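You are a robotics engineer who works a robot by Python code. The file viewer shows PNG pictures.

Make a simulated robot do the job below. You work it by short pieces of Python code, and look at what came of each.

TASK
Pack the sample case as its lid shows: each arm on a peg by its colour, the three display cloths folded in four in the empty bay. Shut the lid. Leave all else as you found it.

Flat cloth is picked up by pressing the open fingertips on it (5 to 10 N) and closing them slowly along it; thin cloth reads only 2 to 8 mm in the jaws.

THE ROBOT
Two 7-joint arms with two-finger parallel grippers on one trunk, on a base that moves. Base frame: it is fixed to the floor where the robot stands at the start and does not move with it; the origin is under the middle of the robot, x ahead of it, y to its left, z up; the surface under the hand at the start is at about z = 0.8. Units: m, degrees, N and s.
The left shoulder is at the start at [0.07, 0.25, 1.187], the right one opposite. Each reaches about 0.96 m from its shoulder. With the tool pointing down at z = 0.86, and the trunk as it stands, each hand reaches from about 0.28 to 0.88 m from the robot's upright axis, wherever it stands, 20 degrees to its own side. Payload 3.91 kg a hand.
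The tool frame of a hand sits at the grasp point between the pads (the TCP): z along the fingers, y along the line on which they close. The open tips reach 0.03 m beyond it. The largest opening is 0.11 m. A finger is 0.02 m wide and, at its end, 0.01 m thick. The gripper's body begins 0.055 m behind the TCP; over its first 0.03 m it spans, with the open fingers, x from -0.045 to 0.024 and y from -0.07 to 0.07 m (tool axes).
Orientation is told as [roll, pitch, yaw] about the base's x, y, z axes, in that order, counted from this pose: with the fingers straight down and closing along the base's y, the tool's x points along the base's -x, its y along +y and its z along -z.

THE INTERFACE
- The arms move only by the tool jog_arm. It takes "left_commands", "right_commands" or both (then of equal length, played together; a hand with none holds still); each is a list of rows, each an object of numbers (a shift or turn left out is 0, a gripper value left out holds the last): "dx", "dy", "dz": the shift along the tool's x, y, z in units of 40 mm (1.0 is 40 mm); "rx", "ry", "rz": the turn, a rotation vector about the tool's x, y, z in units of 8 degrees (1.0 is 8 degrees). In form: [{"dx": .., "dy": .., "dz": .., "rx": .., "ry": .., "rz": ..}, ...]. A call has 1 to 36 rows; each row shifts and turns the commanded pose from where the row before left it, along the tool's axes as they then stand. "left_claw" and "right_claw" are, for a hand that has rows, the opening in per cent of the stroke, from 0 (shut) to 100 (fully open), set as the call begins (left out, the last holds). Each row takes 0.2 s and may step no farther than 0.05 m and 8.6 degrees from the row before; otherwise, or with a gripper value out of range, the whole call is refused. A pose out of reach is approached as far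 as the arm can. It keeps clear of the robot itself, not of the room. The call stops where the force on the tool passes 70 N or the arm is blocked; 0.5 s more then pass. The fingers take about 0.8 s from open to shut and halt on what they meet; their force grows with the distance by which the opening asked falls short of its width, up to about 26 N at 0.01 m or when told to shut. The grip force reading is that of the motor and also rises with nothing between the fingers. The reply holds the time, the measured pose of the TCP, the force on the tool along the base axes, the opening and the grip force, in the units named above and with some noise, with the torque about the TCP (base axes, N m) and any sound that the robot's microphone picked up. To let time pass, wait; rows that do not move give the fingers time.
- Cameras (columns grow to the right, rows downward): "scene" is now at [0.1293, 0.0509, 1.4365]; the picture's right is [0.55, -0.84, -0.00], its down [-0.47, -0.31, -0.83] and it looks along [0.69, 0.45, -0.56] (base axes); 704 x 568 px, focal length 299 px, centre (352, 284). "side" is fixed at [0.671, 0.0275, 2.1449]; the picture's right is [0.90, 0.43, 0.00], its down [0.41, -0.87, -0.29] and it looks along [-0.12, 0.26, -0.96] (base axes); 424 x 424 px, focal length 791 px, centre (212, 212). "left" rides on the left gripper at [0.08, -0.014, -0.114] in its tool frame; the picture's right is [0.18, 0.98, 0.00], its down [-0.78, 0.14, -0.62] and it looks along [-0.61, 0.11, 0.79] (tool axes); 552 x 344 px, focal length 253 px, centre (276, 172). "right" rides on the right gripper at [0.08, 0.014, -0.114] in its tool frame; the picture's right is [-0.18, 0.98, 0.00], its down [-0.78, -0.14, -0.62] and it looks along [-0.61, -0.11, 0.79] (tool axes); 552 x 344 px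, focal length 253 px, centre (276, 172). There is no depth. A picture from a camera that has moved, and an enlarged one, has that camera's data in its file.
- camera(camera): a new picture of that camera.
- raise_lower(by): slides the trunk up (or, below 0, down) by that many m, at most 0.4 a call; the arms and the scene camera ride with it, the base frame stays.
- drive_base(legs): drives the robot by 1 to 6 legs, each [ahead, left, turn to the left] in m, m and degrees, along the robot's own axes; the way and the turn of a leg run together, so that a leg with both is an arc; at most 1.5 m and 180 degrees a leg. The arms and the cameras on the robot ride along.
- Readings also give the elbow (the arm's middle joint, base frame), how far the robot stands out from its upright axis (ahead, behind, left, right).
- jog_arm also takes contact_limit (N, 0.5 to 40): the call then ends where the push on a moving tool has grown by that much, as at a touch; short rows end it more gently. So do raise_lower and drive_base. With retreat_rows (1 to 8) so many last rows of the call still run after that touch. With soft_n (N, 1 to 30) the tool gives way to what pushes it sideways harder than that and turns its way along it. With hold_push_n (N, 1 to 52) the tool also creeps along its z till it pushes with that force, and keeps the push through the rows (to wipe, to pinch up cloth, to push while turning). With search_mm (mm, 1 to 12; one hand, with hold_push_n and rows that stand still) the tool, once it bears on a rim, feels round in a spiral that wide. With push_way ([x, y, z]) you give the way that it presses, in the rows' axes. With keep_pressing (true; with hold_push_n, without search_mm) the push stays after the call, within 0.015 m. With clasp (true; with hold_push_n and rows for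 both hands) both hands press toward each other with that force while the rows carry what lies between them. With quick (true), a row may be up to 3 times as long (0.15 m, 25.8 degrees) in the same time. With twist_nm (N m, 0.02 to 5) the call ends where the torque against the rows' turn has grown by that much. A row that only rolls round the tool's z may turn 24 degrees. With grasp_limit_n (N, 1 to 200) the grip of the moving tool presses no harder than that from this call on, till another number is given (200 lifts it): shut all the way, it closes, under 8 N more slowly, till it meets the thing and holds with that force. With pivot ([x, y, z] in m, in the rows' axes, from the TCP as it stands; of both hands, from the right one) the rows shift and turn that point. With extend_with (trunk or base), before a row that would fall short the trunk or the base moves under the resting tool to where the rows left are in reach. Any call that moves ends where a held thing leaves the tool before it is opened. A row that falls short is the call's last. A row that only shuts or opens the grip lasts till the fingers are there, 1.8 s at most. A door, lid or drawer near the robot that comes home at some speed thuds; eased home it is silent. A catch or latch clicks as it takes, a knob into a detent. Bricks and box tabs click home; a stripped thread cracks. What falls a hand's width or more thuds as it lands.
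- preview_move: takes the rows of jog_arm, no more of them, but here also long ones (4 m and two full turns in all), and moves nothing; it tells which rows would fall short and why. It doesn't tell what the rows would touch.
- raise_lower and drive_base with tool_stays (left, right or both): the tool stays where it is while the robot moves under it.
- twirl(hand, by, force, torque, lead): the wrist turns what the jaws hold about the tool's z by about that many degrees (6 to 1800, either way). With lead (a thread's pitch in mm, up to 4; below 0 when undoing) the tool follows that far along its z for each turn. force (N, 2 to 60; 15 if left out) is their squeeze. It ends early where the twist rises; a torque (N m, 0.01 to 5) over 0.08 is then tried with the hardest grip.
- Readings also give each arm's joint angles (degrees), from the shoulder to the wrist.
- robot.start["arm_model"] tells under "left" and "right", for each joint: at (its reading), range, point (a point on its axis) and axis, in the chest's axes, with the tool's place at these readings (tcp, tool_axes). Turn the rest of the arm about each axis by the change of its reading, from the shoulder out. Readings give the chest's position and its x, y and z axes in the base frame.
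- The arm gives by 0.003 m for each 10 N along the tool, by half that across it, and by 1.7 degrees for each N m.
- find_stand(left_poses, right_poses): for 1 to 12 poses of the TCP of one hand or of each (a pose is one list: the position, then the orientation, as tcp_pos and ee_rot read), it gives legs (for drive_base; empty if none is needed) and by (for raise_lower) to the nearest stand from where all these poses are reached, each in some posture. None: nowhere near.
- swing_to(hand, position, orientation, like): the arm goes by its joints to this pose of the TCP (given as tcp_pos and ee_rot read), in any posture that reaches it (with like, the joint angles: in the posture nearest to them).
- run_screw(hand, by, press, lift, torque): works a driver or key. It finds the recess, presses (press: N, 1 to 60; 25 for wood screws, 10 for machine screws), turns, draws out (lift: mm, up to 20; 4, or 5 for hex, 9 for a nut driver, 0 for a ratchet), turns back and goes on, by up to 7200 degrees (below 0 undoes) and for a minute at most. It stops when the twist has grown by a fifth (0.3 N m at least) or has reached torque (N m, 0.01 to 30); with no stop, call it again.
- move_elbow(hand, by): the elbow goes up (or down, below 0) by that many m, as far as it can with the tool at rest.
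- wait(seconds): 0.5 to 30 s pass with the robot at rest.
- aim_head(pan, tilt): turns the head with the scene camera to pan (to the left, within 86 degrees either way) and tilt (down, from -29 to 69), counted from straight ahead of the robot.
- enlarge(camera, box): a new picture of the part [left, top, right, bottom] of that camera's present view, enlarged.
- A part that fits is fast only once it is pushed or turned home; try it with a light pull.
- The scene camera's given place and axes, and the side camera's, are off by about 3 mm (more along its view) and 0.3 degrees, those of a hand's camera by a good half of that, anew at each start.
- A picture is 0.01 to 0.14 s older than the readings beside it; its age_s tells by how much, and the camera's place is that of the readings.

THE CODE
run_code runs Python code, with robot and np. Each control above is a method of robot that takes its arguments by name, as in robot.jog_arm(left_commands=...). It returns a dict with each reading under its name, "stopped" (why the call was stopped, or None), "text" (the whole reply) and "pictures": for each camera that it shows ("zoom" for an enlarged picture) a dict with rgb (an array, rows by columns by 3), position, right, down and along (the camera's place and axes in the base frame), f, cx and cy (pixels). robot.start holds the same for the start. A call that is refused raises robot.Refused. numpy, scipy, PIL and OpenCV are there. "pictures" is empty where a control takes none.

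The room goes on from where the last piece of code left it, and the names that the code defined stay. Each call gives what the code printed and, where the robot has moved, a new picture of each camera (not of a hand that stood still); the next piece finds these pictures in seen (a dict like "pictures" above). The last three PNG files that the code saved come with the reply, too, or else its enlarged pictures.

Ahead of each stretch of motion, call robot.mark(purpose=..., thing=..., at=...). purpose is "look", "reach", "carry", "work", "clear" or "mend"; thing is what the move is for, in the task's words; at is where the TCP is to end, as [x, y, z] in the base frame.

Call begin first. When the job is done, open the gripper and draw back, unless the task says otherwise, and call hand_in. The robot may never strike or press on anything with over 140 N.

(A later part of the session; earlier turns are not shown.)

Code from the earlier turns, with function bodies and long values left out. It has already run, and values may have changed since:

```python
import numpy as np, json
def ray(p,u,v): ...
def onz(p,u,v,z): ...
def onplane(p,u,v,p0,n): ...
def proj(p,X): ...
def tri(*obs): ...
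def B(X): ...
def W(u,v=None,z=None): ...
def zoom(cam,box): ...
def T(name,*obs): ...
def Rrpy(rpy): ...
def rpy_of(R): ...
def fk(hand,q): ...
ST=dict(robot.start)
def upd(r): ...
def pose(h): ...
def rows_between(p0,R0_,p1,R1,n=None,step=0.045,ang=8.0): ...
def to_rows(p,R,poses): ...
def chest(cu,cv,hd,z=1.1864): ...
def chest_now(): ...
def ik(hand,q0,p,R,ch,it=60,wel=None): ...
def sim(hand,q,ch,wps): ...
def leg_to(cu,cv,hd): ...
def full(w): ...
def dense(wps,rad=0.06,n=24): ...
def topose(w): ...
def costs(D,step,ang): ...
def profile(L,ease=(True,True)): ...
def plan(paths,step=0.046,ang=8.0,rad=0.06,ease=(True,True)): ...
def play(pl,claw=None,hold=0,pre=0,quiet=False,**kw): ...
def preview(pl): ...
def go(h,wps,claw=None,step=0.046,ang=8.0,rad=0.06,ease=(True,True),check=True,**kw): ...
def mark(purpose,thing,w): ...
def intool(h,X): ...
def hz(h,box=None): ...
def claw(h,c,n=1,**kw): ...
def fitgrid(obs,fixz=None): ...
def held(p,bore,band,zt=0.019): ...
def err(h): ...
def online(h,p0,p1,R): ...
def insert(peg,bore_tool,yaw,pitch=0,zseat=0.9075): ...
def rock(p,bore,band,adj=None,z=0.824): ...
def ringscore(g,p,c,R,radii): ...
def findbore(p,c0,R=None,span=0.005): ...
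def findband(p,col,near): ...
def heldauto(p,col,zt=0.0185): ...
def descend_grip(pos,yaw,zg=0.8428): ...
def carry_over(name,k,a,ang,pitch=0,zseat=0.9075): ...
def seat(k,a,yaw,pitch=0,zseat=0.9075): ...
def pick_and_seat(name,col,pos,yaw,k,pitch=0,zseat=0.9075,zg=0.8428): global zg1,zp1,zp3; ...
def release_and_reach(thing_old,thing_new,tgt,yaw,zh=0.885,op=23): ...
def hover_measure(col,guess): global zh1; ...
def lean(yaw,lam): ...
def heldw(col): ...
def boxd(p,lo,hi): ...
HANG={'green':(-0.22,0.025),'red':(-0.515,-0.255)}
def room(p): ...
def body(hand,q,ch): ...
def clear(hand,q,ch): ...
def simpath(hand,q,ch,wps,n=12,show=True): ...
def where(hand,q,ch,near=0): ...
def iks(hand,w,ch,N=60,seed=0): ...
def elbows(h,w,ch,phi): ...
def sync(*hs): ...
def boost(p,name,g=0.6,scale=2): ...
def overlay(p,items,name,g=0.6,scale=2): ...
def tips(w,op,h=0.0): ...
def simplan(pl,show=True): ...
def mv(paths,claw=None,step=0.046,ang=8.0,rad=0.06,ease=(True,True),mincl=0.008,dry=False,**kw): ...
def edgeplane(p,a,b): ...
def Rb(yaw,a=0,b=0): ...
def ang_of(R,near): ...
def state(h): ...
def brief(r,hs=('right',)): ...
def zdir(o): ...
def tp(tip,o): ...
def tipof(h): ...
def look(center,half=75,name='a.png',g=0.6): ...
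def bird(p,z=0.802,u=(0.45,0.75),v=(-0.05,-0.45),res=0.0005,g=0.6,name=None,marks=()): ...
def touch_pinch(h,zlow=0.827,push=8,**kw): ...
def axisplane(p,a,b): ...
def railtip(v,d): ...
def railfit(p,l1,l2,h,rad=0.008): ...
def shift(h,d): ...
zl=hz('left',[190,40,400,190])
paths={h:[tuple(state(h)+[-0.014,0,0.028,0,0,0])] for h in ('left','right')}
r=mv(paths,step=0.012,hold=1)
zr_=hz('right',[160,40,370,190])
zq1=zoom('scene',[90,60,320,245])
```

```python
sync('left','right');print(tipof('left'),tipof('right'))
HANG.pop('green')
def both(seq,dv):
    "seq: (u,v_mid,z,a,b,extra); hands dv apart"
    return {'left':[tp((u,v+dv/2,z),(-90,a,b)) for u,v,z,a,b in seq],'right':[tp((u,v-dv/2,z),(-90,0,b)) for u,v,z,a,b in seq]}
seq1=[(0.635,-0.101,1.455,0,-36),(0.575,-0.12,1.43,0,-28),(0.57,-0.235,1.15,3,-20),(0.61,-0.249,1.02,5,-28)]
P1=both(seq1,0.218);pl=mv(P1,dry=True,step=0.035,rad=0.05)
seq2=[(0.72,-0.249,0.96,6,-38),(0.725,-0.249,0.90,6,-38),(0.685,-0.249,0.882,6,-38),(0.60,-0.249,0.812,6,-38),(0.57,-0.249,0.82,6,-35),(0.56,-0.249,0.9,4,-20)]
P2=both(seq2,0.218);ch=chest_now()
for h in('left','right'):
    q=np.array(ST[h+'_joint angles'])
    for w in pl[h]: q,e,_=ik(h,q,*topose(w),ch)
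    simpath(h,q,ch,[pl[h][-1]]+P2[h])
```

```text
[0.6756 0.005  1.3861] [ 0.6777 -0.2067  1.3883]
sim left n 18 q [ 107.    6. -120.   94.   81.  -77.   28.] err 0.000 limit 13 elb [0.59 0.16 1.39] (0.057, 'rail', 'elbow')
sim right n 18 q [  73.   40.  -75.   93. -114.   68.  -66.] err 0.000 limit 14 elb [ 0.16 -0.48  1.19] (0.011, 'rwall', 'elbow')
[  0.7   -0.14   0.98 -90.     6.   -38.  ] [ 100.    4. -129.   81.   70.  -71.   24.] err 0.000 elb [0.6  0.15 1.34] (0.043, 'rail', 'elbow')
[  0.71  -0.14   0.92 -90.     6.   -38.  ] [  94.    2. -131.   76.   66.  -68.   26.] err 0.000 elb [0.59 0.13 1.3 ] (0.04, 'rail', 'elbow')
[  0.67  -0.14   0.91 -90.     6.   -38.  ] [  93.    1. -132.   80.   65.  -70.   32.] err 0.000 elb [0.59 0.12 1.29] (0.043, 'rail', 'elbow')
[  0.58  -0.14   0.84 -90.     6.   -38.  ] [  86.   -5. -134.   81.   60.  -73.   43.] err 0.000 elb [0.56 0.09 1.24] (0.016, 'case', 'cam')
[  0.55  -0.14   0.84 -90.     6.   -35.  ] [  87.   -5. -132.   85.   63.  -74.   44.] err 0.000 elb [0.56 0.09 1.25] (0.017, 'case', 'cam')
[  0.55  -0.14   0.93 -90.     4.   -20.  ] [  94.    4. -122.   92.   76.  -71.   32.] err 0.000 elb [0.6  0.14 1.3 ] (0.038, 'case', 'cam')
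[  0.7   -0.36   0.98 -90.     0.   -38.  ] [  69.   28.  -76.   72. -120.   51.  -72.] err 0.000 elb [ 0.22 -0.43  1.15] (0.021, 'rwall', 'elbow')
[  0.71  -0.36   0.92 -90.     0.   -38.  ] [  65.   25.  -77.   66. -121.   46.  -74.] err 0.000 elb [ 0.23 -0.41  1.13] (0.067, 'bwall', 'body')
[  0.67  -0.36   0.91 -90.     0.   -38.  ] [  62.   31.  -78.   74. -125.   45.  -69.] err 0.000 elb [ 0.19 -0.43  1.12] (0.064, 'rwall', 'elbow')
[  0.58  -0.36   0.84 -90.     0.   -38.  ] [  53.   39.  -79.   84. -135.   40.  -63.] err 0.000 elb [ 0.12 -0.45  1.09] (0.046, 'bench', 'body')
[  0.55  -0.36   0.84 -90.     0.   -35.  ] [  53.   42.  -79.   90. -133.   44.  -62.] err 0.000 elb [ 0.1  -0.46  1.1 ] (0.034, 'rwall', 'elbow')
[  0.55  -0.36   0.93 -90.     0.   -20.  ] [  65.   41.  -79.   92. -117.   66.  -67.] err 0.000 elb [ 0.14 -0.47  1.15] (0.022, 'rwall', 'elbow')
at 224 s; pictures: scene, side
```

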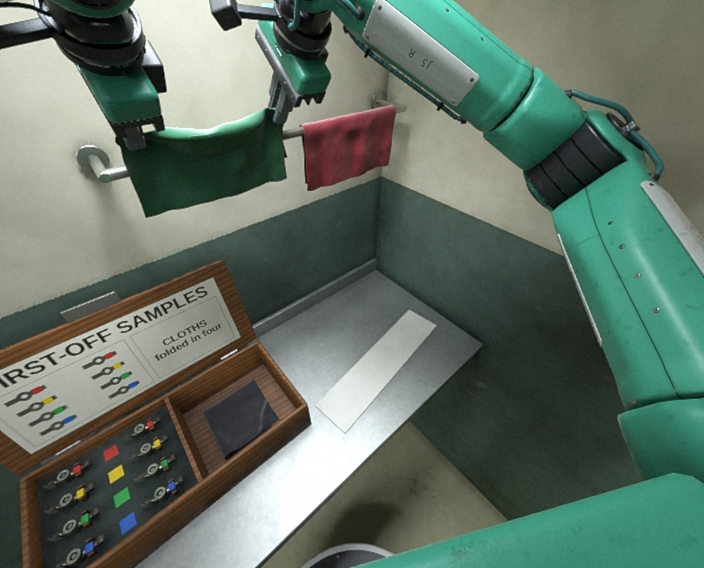

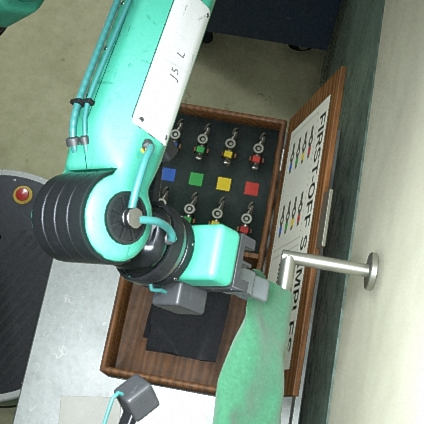

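```python
seq1=[(0.635,-0.101,1.46,0,-36),(0.58,-0.12,1.43,0,-27),(0.585,-0.232,1.15,3,-20),(0.715,-0.249,0.96,6,-38)]
r=mv(both(seq1,0.217),step=0.035,rad=0.05,hold=2)
zq1=look((0.70,-0.249,0.90),half=60,g=0.7)
zl=hz('left',[150,0,400,190]);boost(zl,'b.png',g=0.8)
zr_=hz('right',[130,0,380,190]);boost(zr_,'c.png',g=0.8)
```

```text
sim left n 21 q [ 100.    4. -128.   82.   69.  -72.   25.] err 0.000 limit 13 elb [0.6  0.15 1.34] (0.043, 'rail', 'elbow')
sim right n 21 q [  69.   29.  -76.   73. -120.   51.  -71.] err 0.000 limit 13 elb [ 0.22 -0.43  1.15] (0.019, 'rwall', 'elbow')
left rows 23 err mm [ 1.  -1.5  1.1] rot err [ 0.3 -0.1 -0.2]
right rows 23 err mm [-1.6 -1.3  0.6] rot err [ 0.1 -0.1  0. ]
t 229.7 stopped None
left uvz [ 0.6975 -0.145   0.9846] ang [-89.9   5.9 -37.7] F [-1.1  0.7 -0.6] w 0.0027 gf 26.0 q [98.6, 5.7, -125.1, 82.3, 67.0, -74.4, 24.2] elb [0.601 0.156 1.33 ]
right uvz [ 0.6949 -0.3588  0.9842] ang [-90.1  -0.2 -37.9] F [0.1 0.1 1.4] w 0.0087 gf 18.6 q [70.0, 29.8, -78.2, 75.1, -119.9, 50.7, -69.6] elb [ 0.214 -0.435  1.163]
at 230 s; pictures: scene, right, left, side, a.png, b.png, c.png
```

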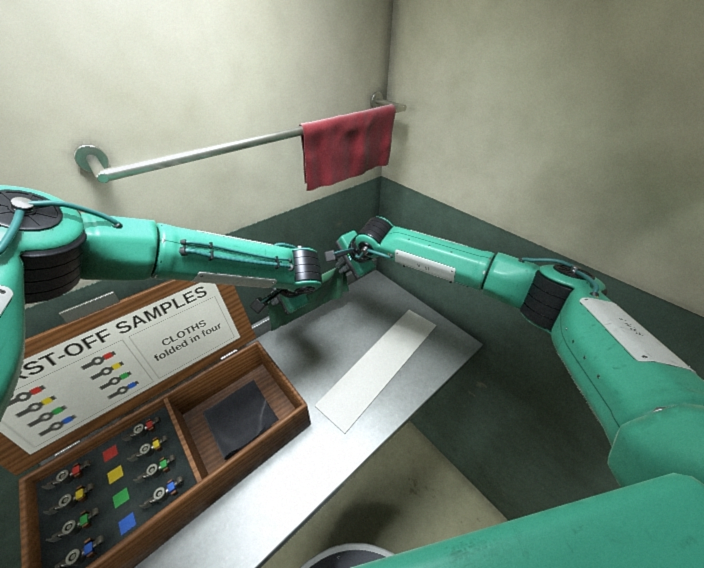

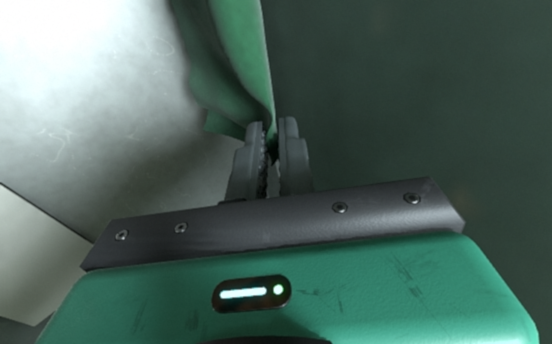

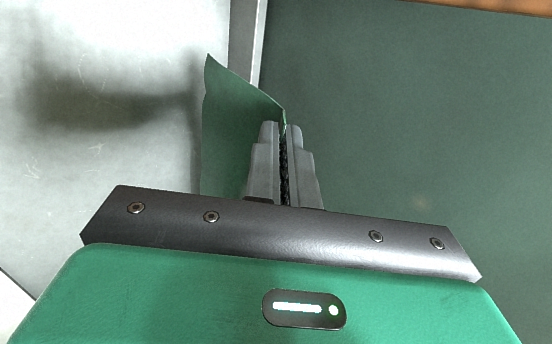

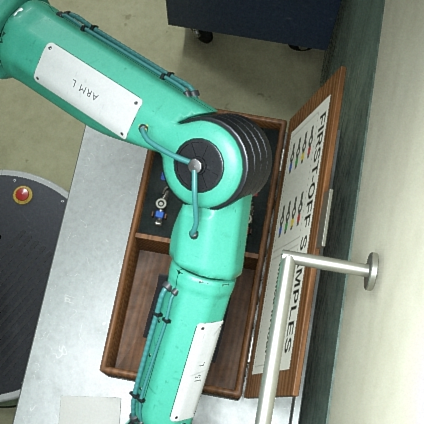

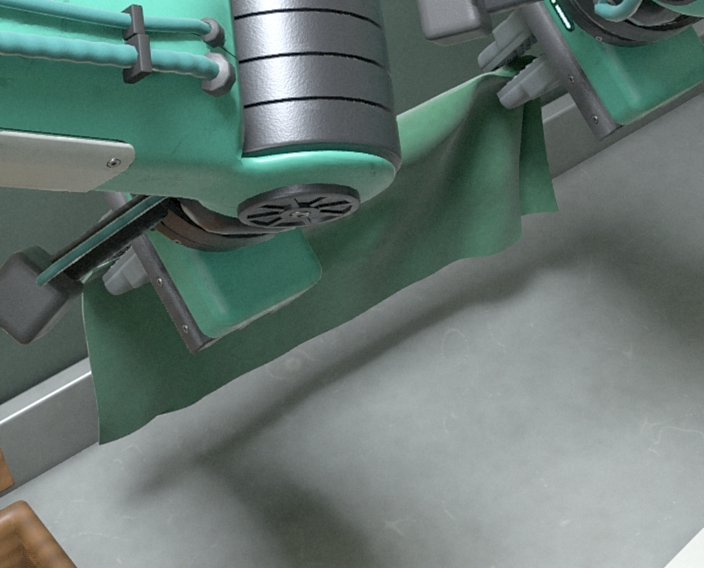

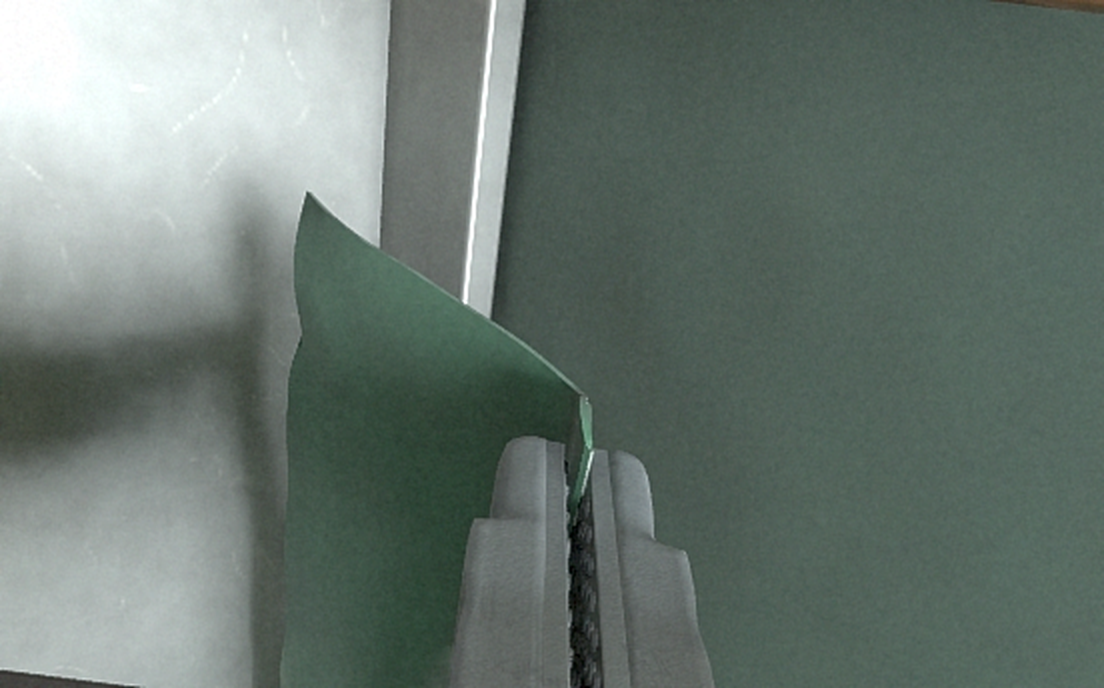

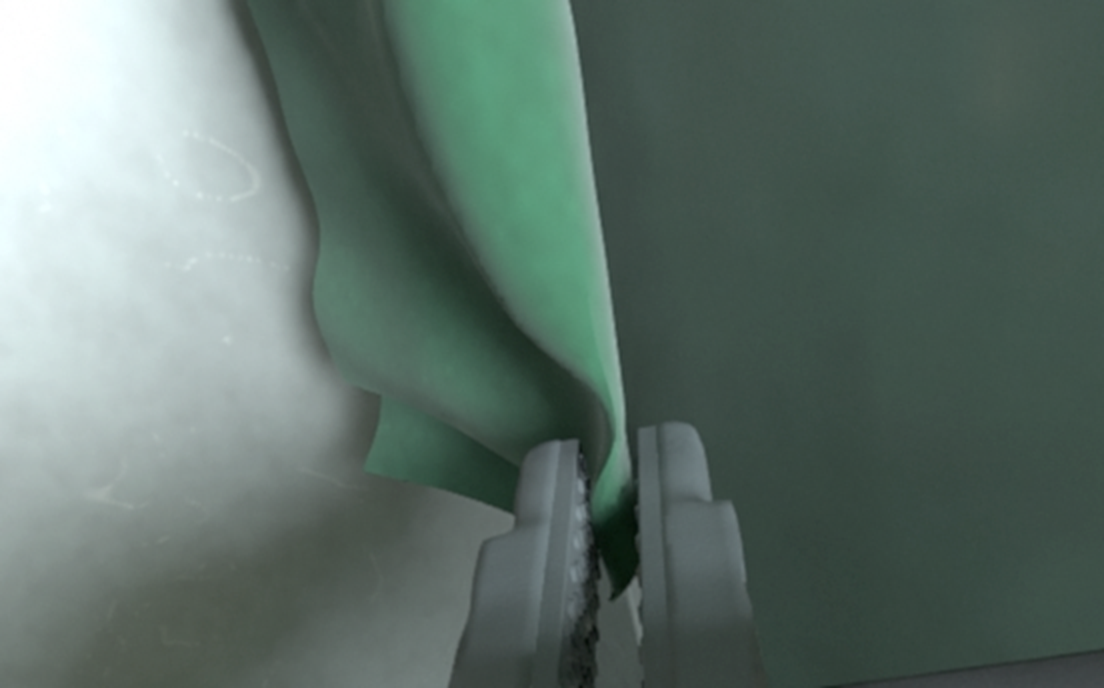

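```python
T('BL',(zq1,101,444),(zl,154,96));T('back BR',(zq1,557,210),(zr_,183,234))
sync('left','right')
mark('work','green display cloth',(0.57,-0.358,0.836))
seq2=[(0.722,-0.249,0.908,6,-38),(0.68,-0.249,0.887,6,-39),(0.615,-0.249,0.828,6,-40),(0.588,-0.249,0.811,6,-40)]
r=mv(both(seq2,0.219),step=0.018,rad=0.02,hold=1)
zq1=look((0.64,-0.249,0.82),half=60,g=0.7)
Hl=hz('left');boost(Hl,'b.png',g=0.8)
Hr=hz('right');boost(Hr,'c.png',g=0.7)
```

```text
BL [0.7057 0.0727 0.8869] [ 0.701  -0.1088  0.8869] [0.0014 0.0014]
back BR [ 0.7699 -0.1884  0.8713] [ 0.6969 -0.3776  0.8713] [0.0011 0.0011]
sim left n 14 q [  84.   -5. -132.   83.   56.  -78.   44.] err 0.000 limit 15 elb [0.56 0.09 1.22] (0.011, 'case', 'cam')
sim right n 14 q [  53.   41.  -80.   87. -138.   37.  -59.] err 0.000 limit 26 elb [ 0.11 -0.46  1.09] (0.038, 'rwall', 'elbow')
left rows 15 err mm [ 0.7  0.6 -0.8] rot err [-0.4 -0.2  0.2]
right rows 15 err mm [-0.4 -0.1  0.2] rot err [ 0.1 -0.2 -0.2]
t 233.5 stopped None
left uvz [ 0.5695 -0.1417  0.833 ] ang [-90.3   5.8 -40.4] F [-1.   0.5 -0.1] w 0.0027 gf 25.9 q [79.3, -1.6, -125.4, 83.1, 50.0, -83.2, 41.1] elb [0.572 0.114 1.197]
right uvz [ 0.5683 -0.3586  0.8342] ang [-89.9  -0.2 -39.9] F [ 0.3 -0.2  1.5] w 0.0091 gf 18.9 q [52.3, 41.4, -79.8, 87.6, -138.8, 37.4, -58.4] elb [ 0.104 -0.454  1.094]
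at 234 s; pictures: scene, right, left, side, a.png, b.png, c.png
```

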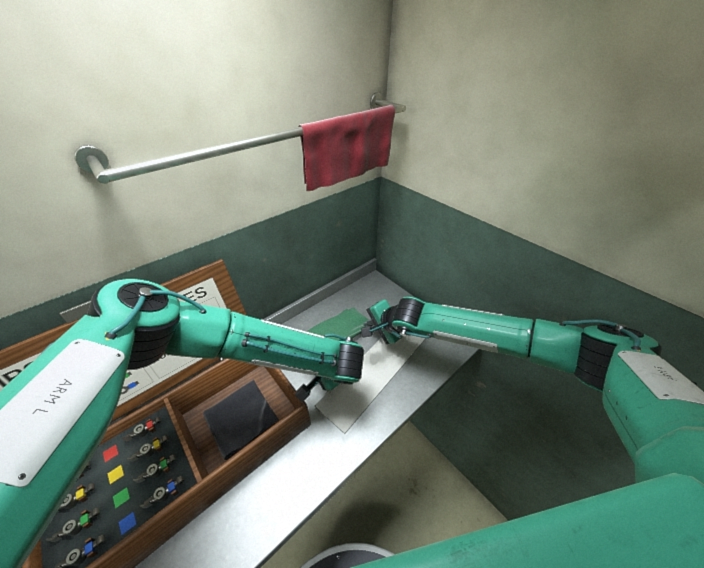

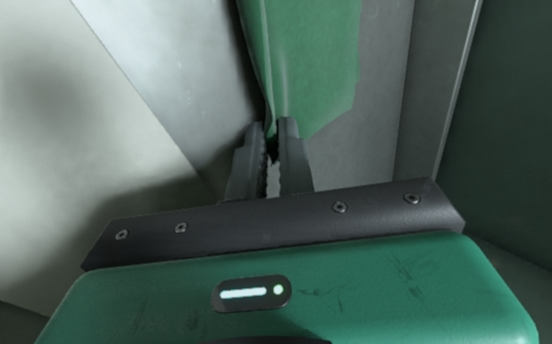

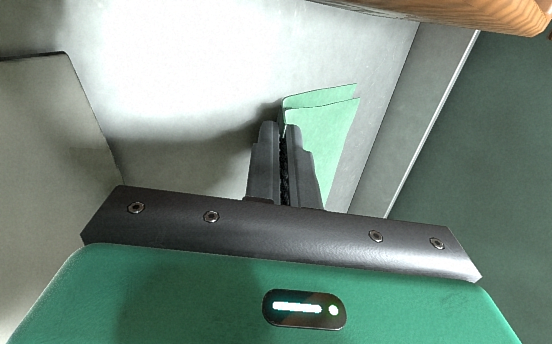

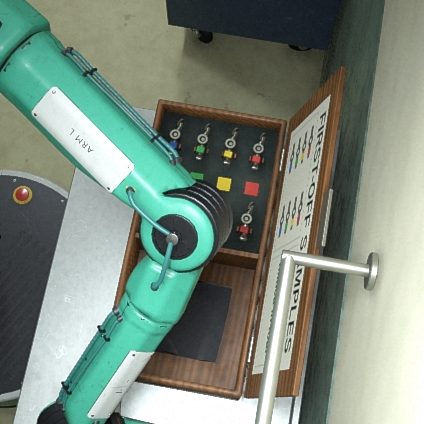

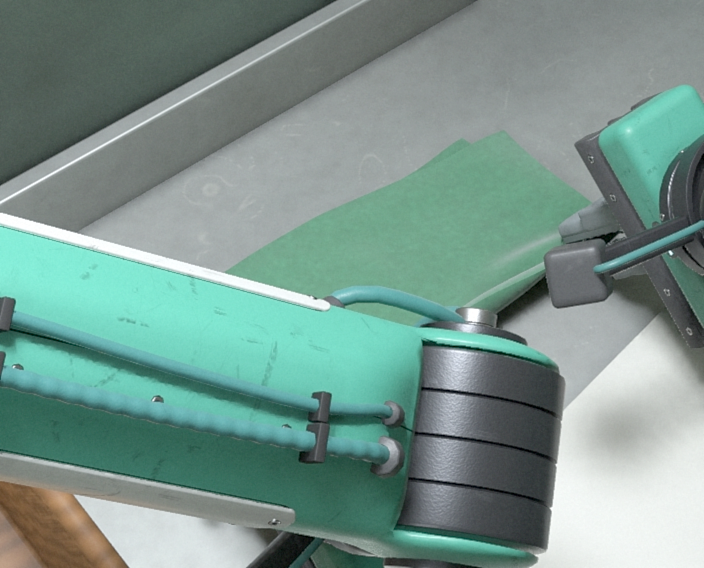

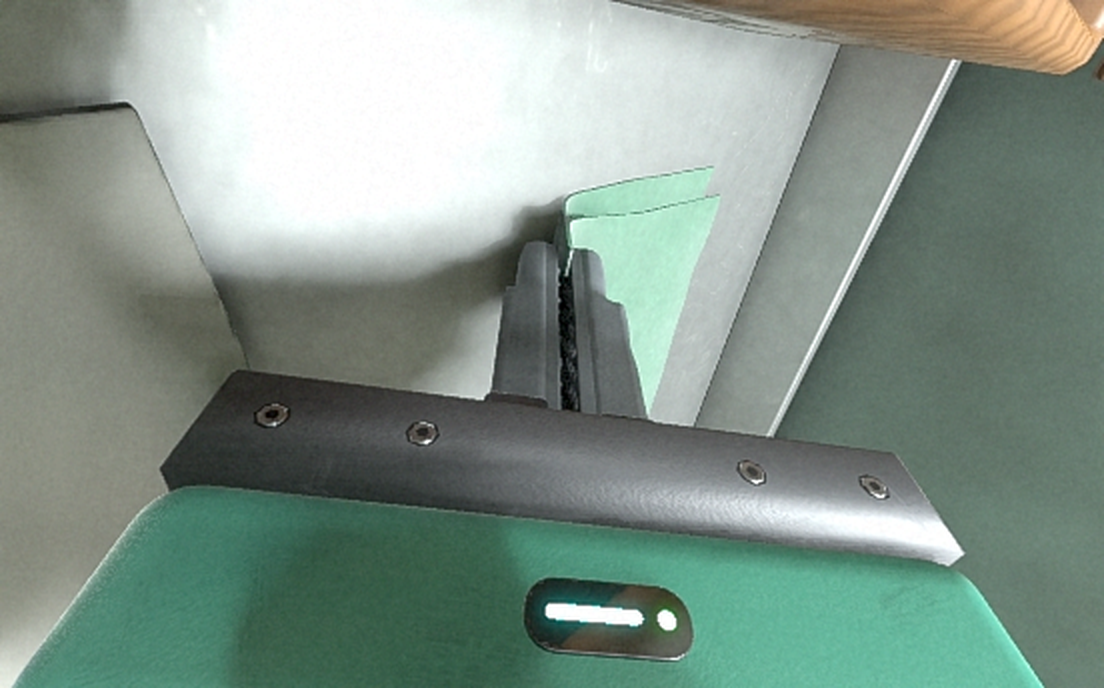

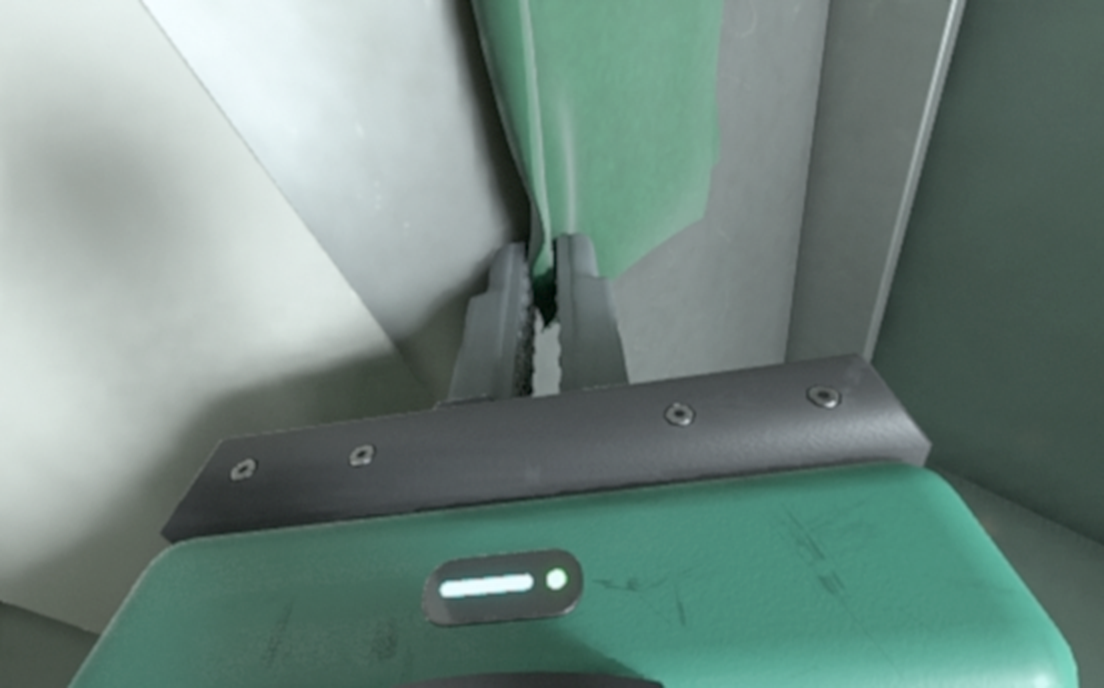

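```python
print('lower L',B(onz(Hl,357,83.5,0.802)),'top L',B(onz(Hl,360,98,0.804)),'top R',B(onz(Hr,352,108,0.803)),B(onz(zq1,501,130,0.803)),'lower R',B(onz(Hr,360,82,0.802)),B(onz(zq1,463,139,0.802)))
sync('left','right')
mark('clear','green display cloth',(0.56,-0.30,0.96))
r=mv(both([(0.586,-0.249,0.816,6,-40)],0.219),claw={'left':15,'right':18},hold=1,quiet=True)
paths={'left':[tp((0.553,-0.139,0.828),(-90,6,-38)),tp((0.54,-0.13,0.90),(-90,4,-30)),tp((0.53,-0.08,1.06),(-90,0,-25))],
       'right':[tp((0.553,-0.358,0.828),(-90,0,-36)),tp((0.565,-0.35,0.89),(-72,0,-15)),tp((0.61,-0.29,0.95),(-25,0,0))]}
r=mv(paths,step=0.035,rad=0.025,hold=1)
zq1=look((0.63,-0.249,0.81),half=60,g=0.7)
Hl=hz('left');Hr=hz('right');bird(Hr,z=0.804,name='b.png');bird(Hl,z=0.804,name='c.png',g=1)
```

```text
lower L [ 0.6771 -0.1127  0.802 ] top L [ 0.6857 -0.1249  0.804 ] top R [ 0.6798 -0.3823  0.803 ] [ 0.6835 -0.3868  0.803 ] lower R [ 0.6918 -0.3636  0.802 ] [ 0.6928 -0.3668  0.802 ]
sim left n 1 q [  80.   -1. -125.   83.   51.  -83.   41.] err 0.000 limit 22 elb [0.57 0.11 1.2 ] (0.016, 'case', 'cam')
sim right n 1 q [  53.   41.  -80.   88. -138.   38.  -59.] err 0.000 limit 26 elb [ 0.1  -0.46  1.09] (0.037, 'rwall', 'elbow')
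sim left n 12 q [ 100.   17. -104.  115.   74.  -91.   37.] err 0.000 limit 22 elb [0.62 0.23 1.35] (0.024, 'case', 'cam')
sim right n 12 q [  80.   23.  -90.   74.  -98.   84. -132.] err 0.000 limit 27 elb [ 0.26 -0.42  1.21] (0.02, 'rwall', 'elbow')
left rows 13 err mm [-0.   0.3  0.4] rot err [-0.2  0.1 -0.2]
right rows 13 err mm [ 0.1  0.1 -0.8] rot err [-0.1  0.  -0. ]
t 237.8 stopped None
left uvz [ 0.5173 -0.0797  1.0876] ang [-89.8   0.1 -25.2] F [-0.8  0.6 -0.6] w 0.0167 gf 0.1 q [100.6, 16.9, -103.5, 115.7, 74.4, -91.6, 37.8] elb [0.624 0.228 1.347]
right uvz [ 0.6101 -0.2899  0.9792] ang [-25.    0.1  -0. ] F [ 0.4 -0.2  0.2] w 0.0201 gf 0.0 q [79.5, 23.6, -89.1, 75.1, -98.7, 84.1, -131.5] elb [ 0.26  -0.416  1.212]
at 238 s; pictures: scene, right, left, side, a.png, b.png, c.png
```

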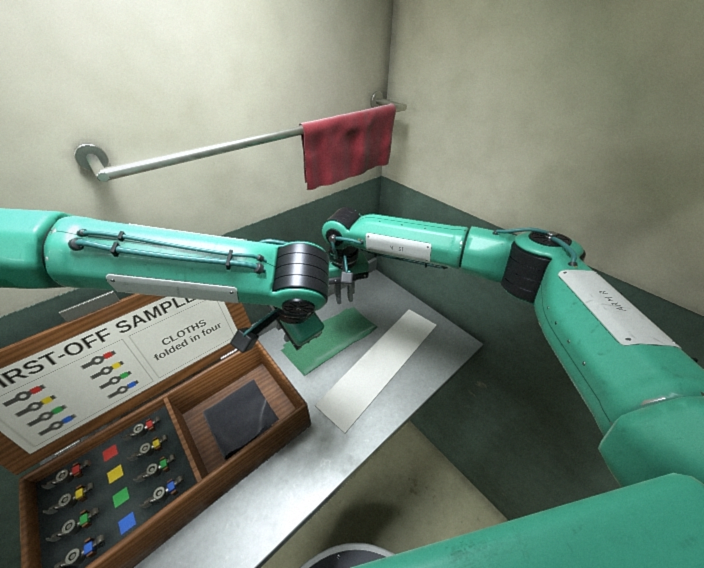

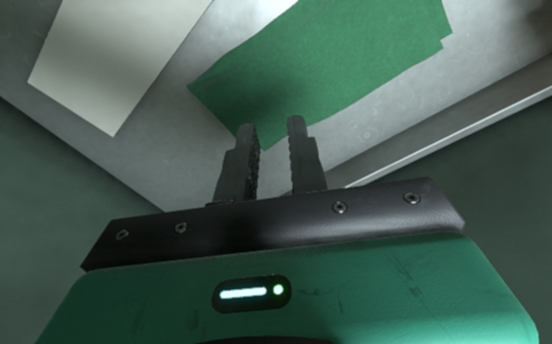

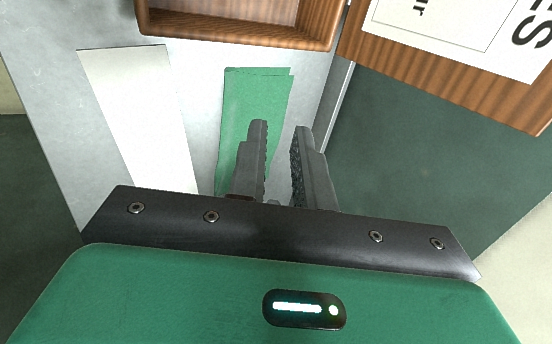

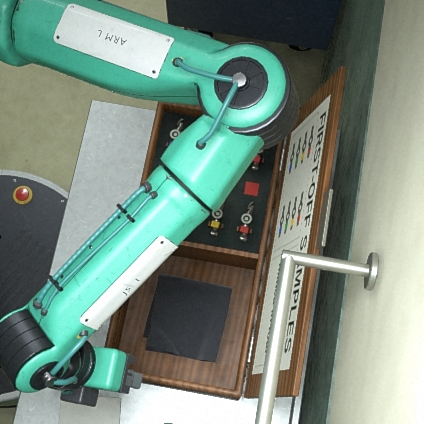

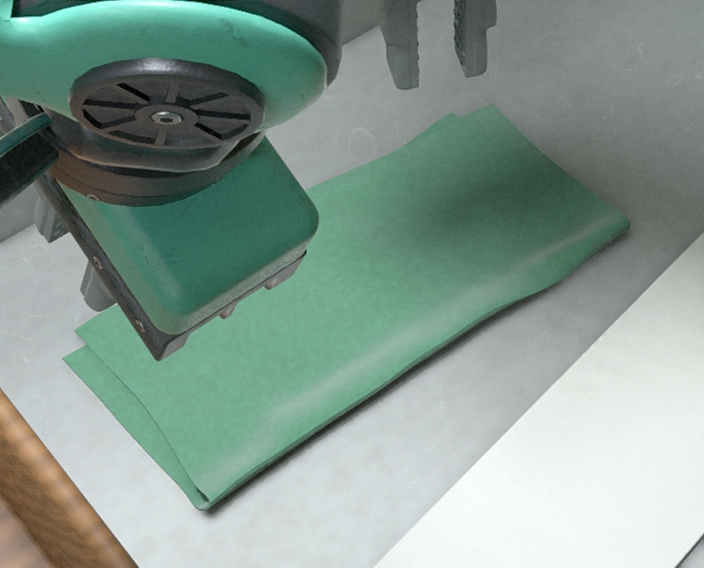

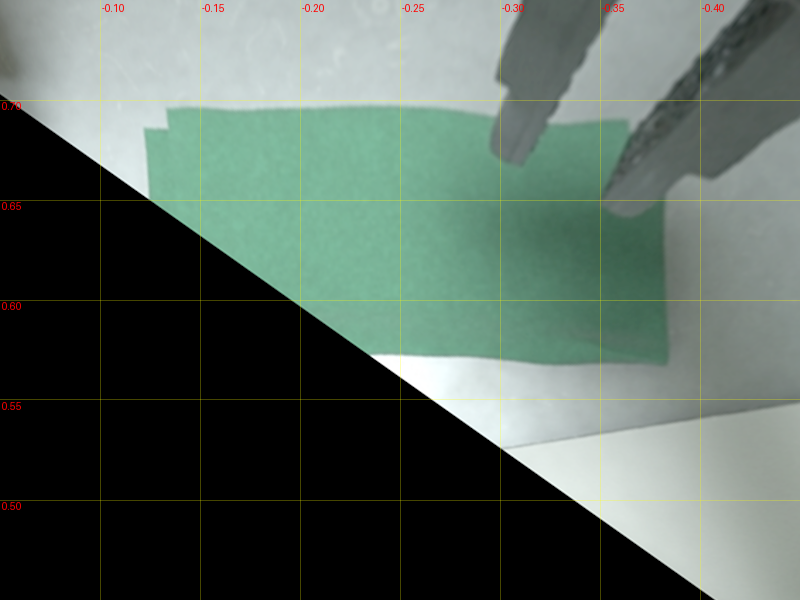

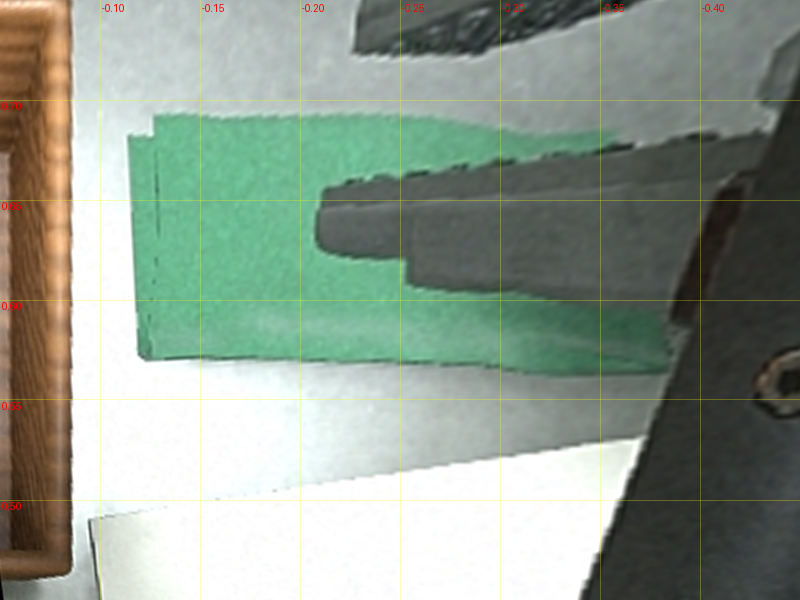

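```python
sync('left','right')
paths={'left':[(0.50,-0.12,1.30,-90,0,-30),(0.575,-0.28,1.47,-90,0,-36)],
       'right':[(0.628,-0.2555,0.90,0),(0.628,-0.2555,0.848,0)]}
mark('reach','green display cloth',(0.628,-0.2555,0.833))
r=mv(paths,claw={'right':52,'left':36},hold=1)
zq1=look((0.63,-0.249,0.81),half=60,g=0.7)
Hr=hz('right');bird(Hr,z=0.804,name='b.png',marks=[(0.628,-0.2555)],g=0.8)
```

```text
sim left n 12 q [ 126.  -14.  -91.   45.   85. -105.   -8.] err 0.000 limit 9 elb [0.46 0.07 1.51] (0.081, 'bwall', 'elbow')
sim right n 12 q [  71.   14.  -94.   61. -103.   74. -159.] err 0.000 limit 13 elb [ 0.29 -0.36  1.15] (0.033, 'red', 'fore')
left rows 13 err mm [ 1.3 -0.2  0. ] rot err [ 0.2  0.1 -0.1]
right rows 13 err mm [ 0.1 -0.8  0.7] rot err [-0.  -0.1 -0.1]
t 240.8 stopped None
left uvz [ 0.5763 -0.2802  1.47  ] ang [-89.9   0.1 -35.8] F [-0.6  1.  -0.1] w 0.0395 gf 0.0 q [128.1, -14.0, -95.1, 45.6, 90.0, -103.1, -7.8] elb [0.452 0.078 1.518]
right uvz [ 0.6281 -0.2563  0.8487] ang [ 0.1  0.  -0.1] F [ 0.3 -0.1  0.3] w 0.057 gf 0.1 q [70.6, 15.0, -94.1, 62.4, -103.1, 73.3, -158.4] elb [ 0.288 -0.365  1.151]
at 241 s; pictures: scene, right, left, side, a.png, b.png
```

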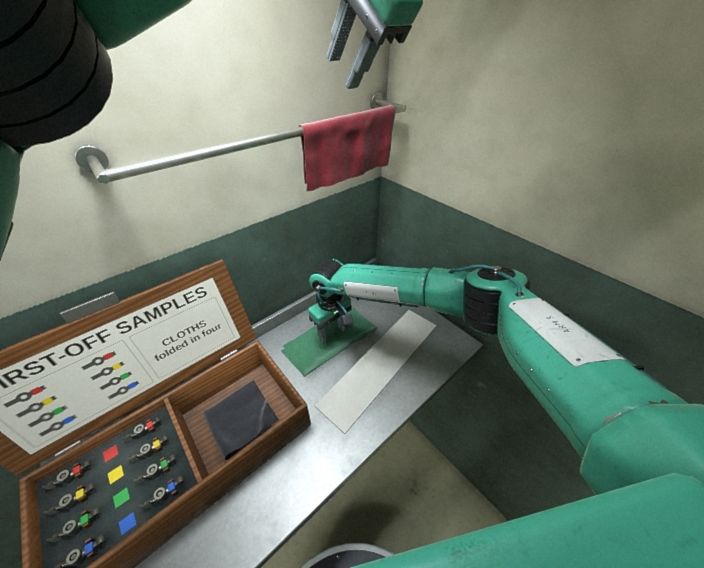

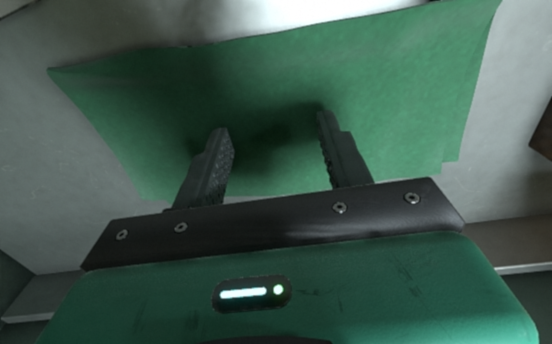

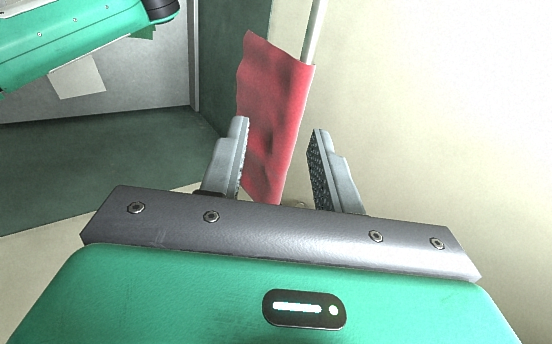

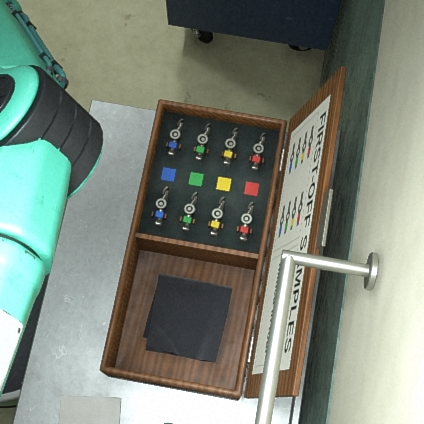

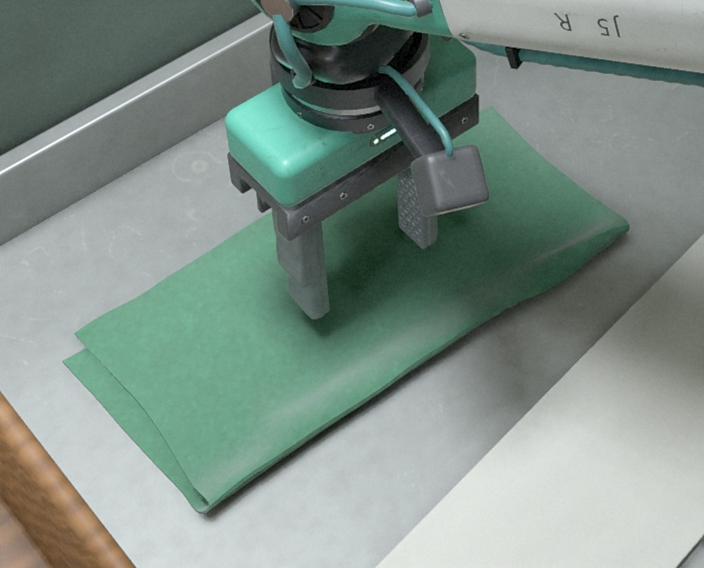

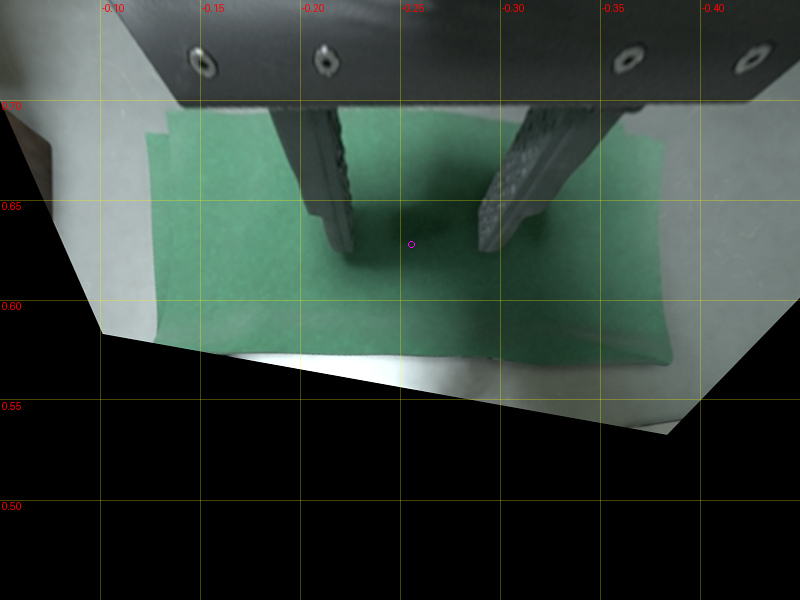

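```python
def touch_pinch(h,uv=None,zlow=0.827,push=8,**kw):
    sync(h);s=state(h);uv=s[:2] if uv is None else uv
    r=go(h,[(uv[0],uv[1],0.841,*s[3:]),(uv[0],uv[1],zlow,*s[3:])],step=0.004,rad=0.002,contact_limit=3,check=False,ease=(False,False),quiet=True);print('touch',tipof(h),r['stopped'] is not None)
    r=robot.jog_arm(**{h+'_commands':[{'dx':0.}]*3},hold_push_n=push);upd(r)
    r=robot.jog_arm(**{h+'_commands':[{'dx':0.}]*4,h+'_claw':0},hold_push_n=push,**kw);brief(r,(h,));sync(h);return r
mark('work','green display cloth',(0.628,-0.2595,0.833))
r=touch_pinch('right',(0.628,-0.2595))
zq1=look((0.63,-0.25,0.81),half=55,g=0.7)
Hr=hz('right',[100,0,460,224]);boost(Hr,'b.png',g=0.7)
```

```text
touch [ 0.6279 -0.2595  0.8019] True
t 245.9 stopped None
right uvz [ 0.6278 -0.2593  0.8316] ang [ 0.  -0.  -0.2] F [-0.5  0.5  8.1] w 0.0038 gf 26.5 q [69.3, 14.2, -94.4, 59.9, -103.4, 71.7, -159.8] elb [ 0.288 -0.36   1.143]
at 246 s; pictures: scene, right, side, a.png, b.png
```

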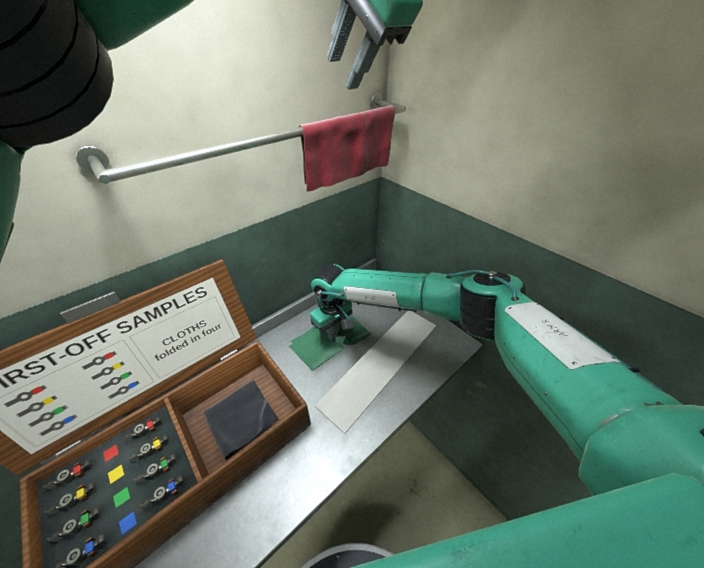

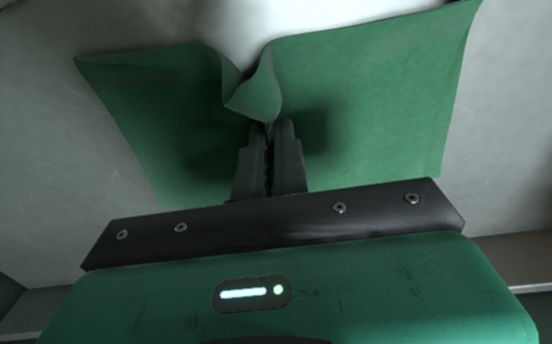

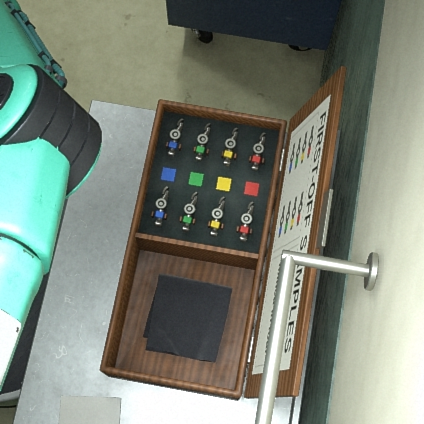

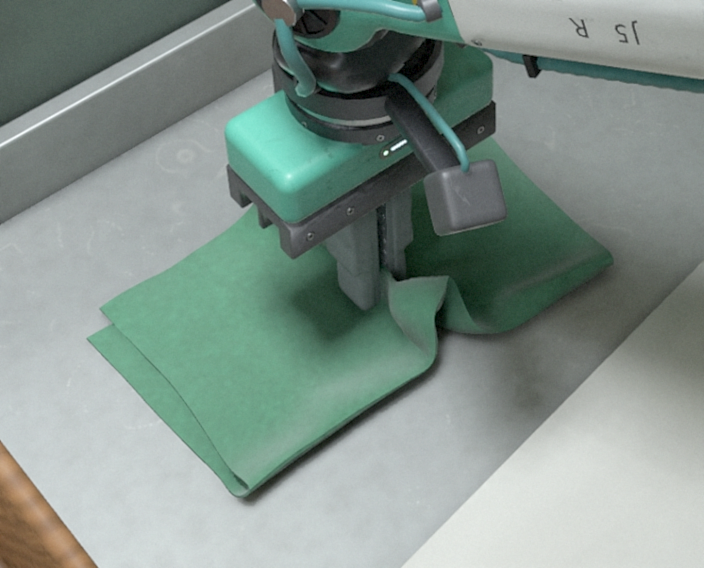

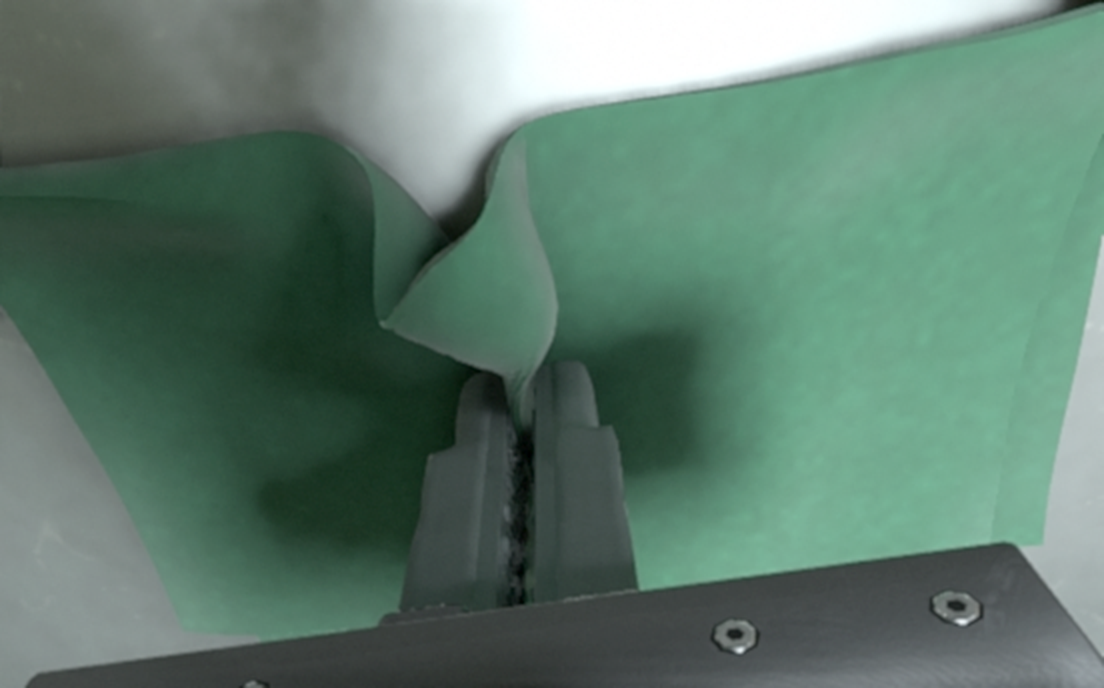

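```python
mark('carry','green display cloth',(0.576,0.087,0.865))
r=mv({'right':[(0.622,-0.2595,0.96,0),(0.582,-0.17,1.06,0)]},step=0.022,rad=0.04,hold=2)
zq1=look((0.58,-0.17,0.98),half=55,g=0.7)
Hr=hz('right',[100,0,460,224]);boost(Hr,'b.png',g=0.7)
zsd=zoom('side',[100,240,270,410]);boost(zsd,'c.png',g=0.7,scale=1)
```

```text
sim right n 14 q [  85.   19.  -88.   88.  -95.   90. -139.] err 0.000 limit 12 elb [ 0.29 -0.4   1.25] (0.029, 'red', 'fore')
right rows 16 err mm [ 0.4 -0.5 -3.2] rot err [-0.2 -0.1  0.1]
t 249.2 stopped None
right uvz [ 0.5824 -0.1705  1.0568] ang [-0.1  0.2 -0.1] F [0.1 0.1 0. ] w 0.0038 gf 26.0 q [85.1, 19.2, -88.2, 89.0, -94.8, 89.9, -138.5] elb [ 0.287 -0.397  1.251]
at 250 s; pictures: scene, right, side, a.png, b.png, c.png
```

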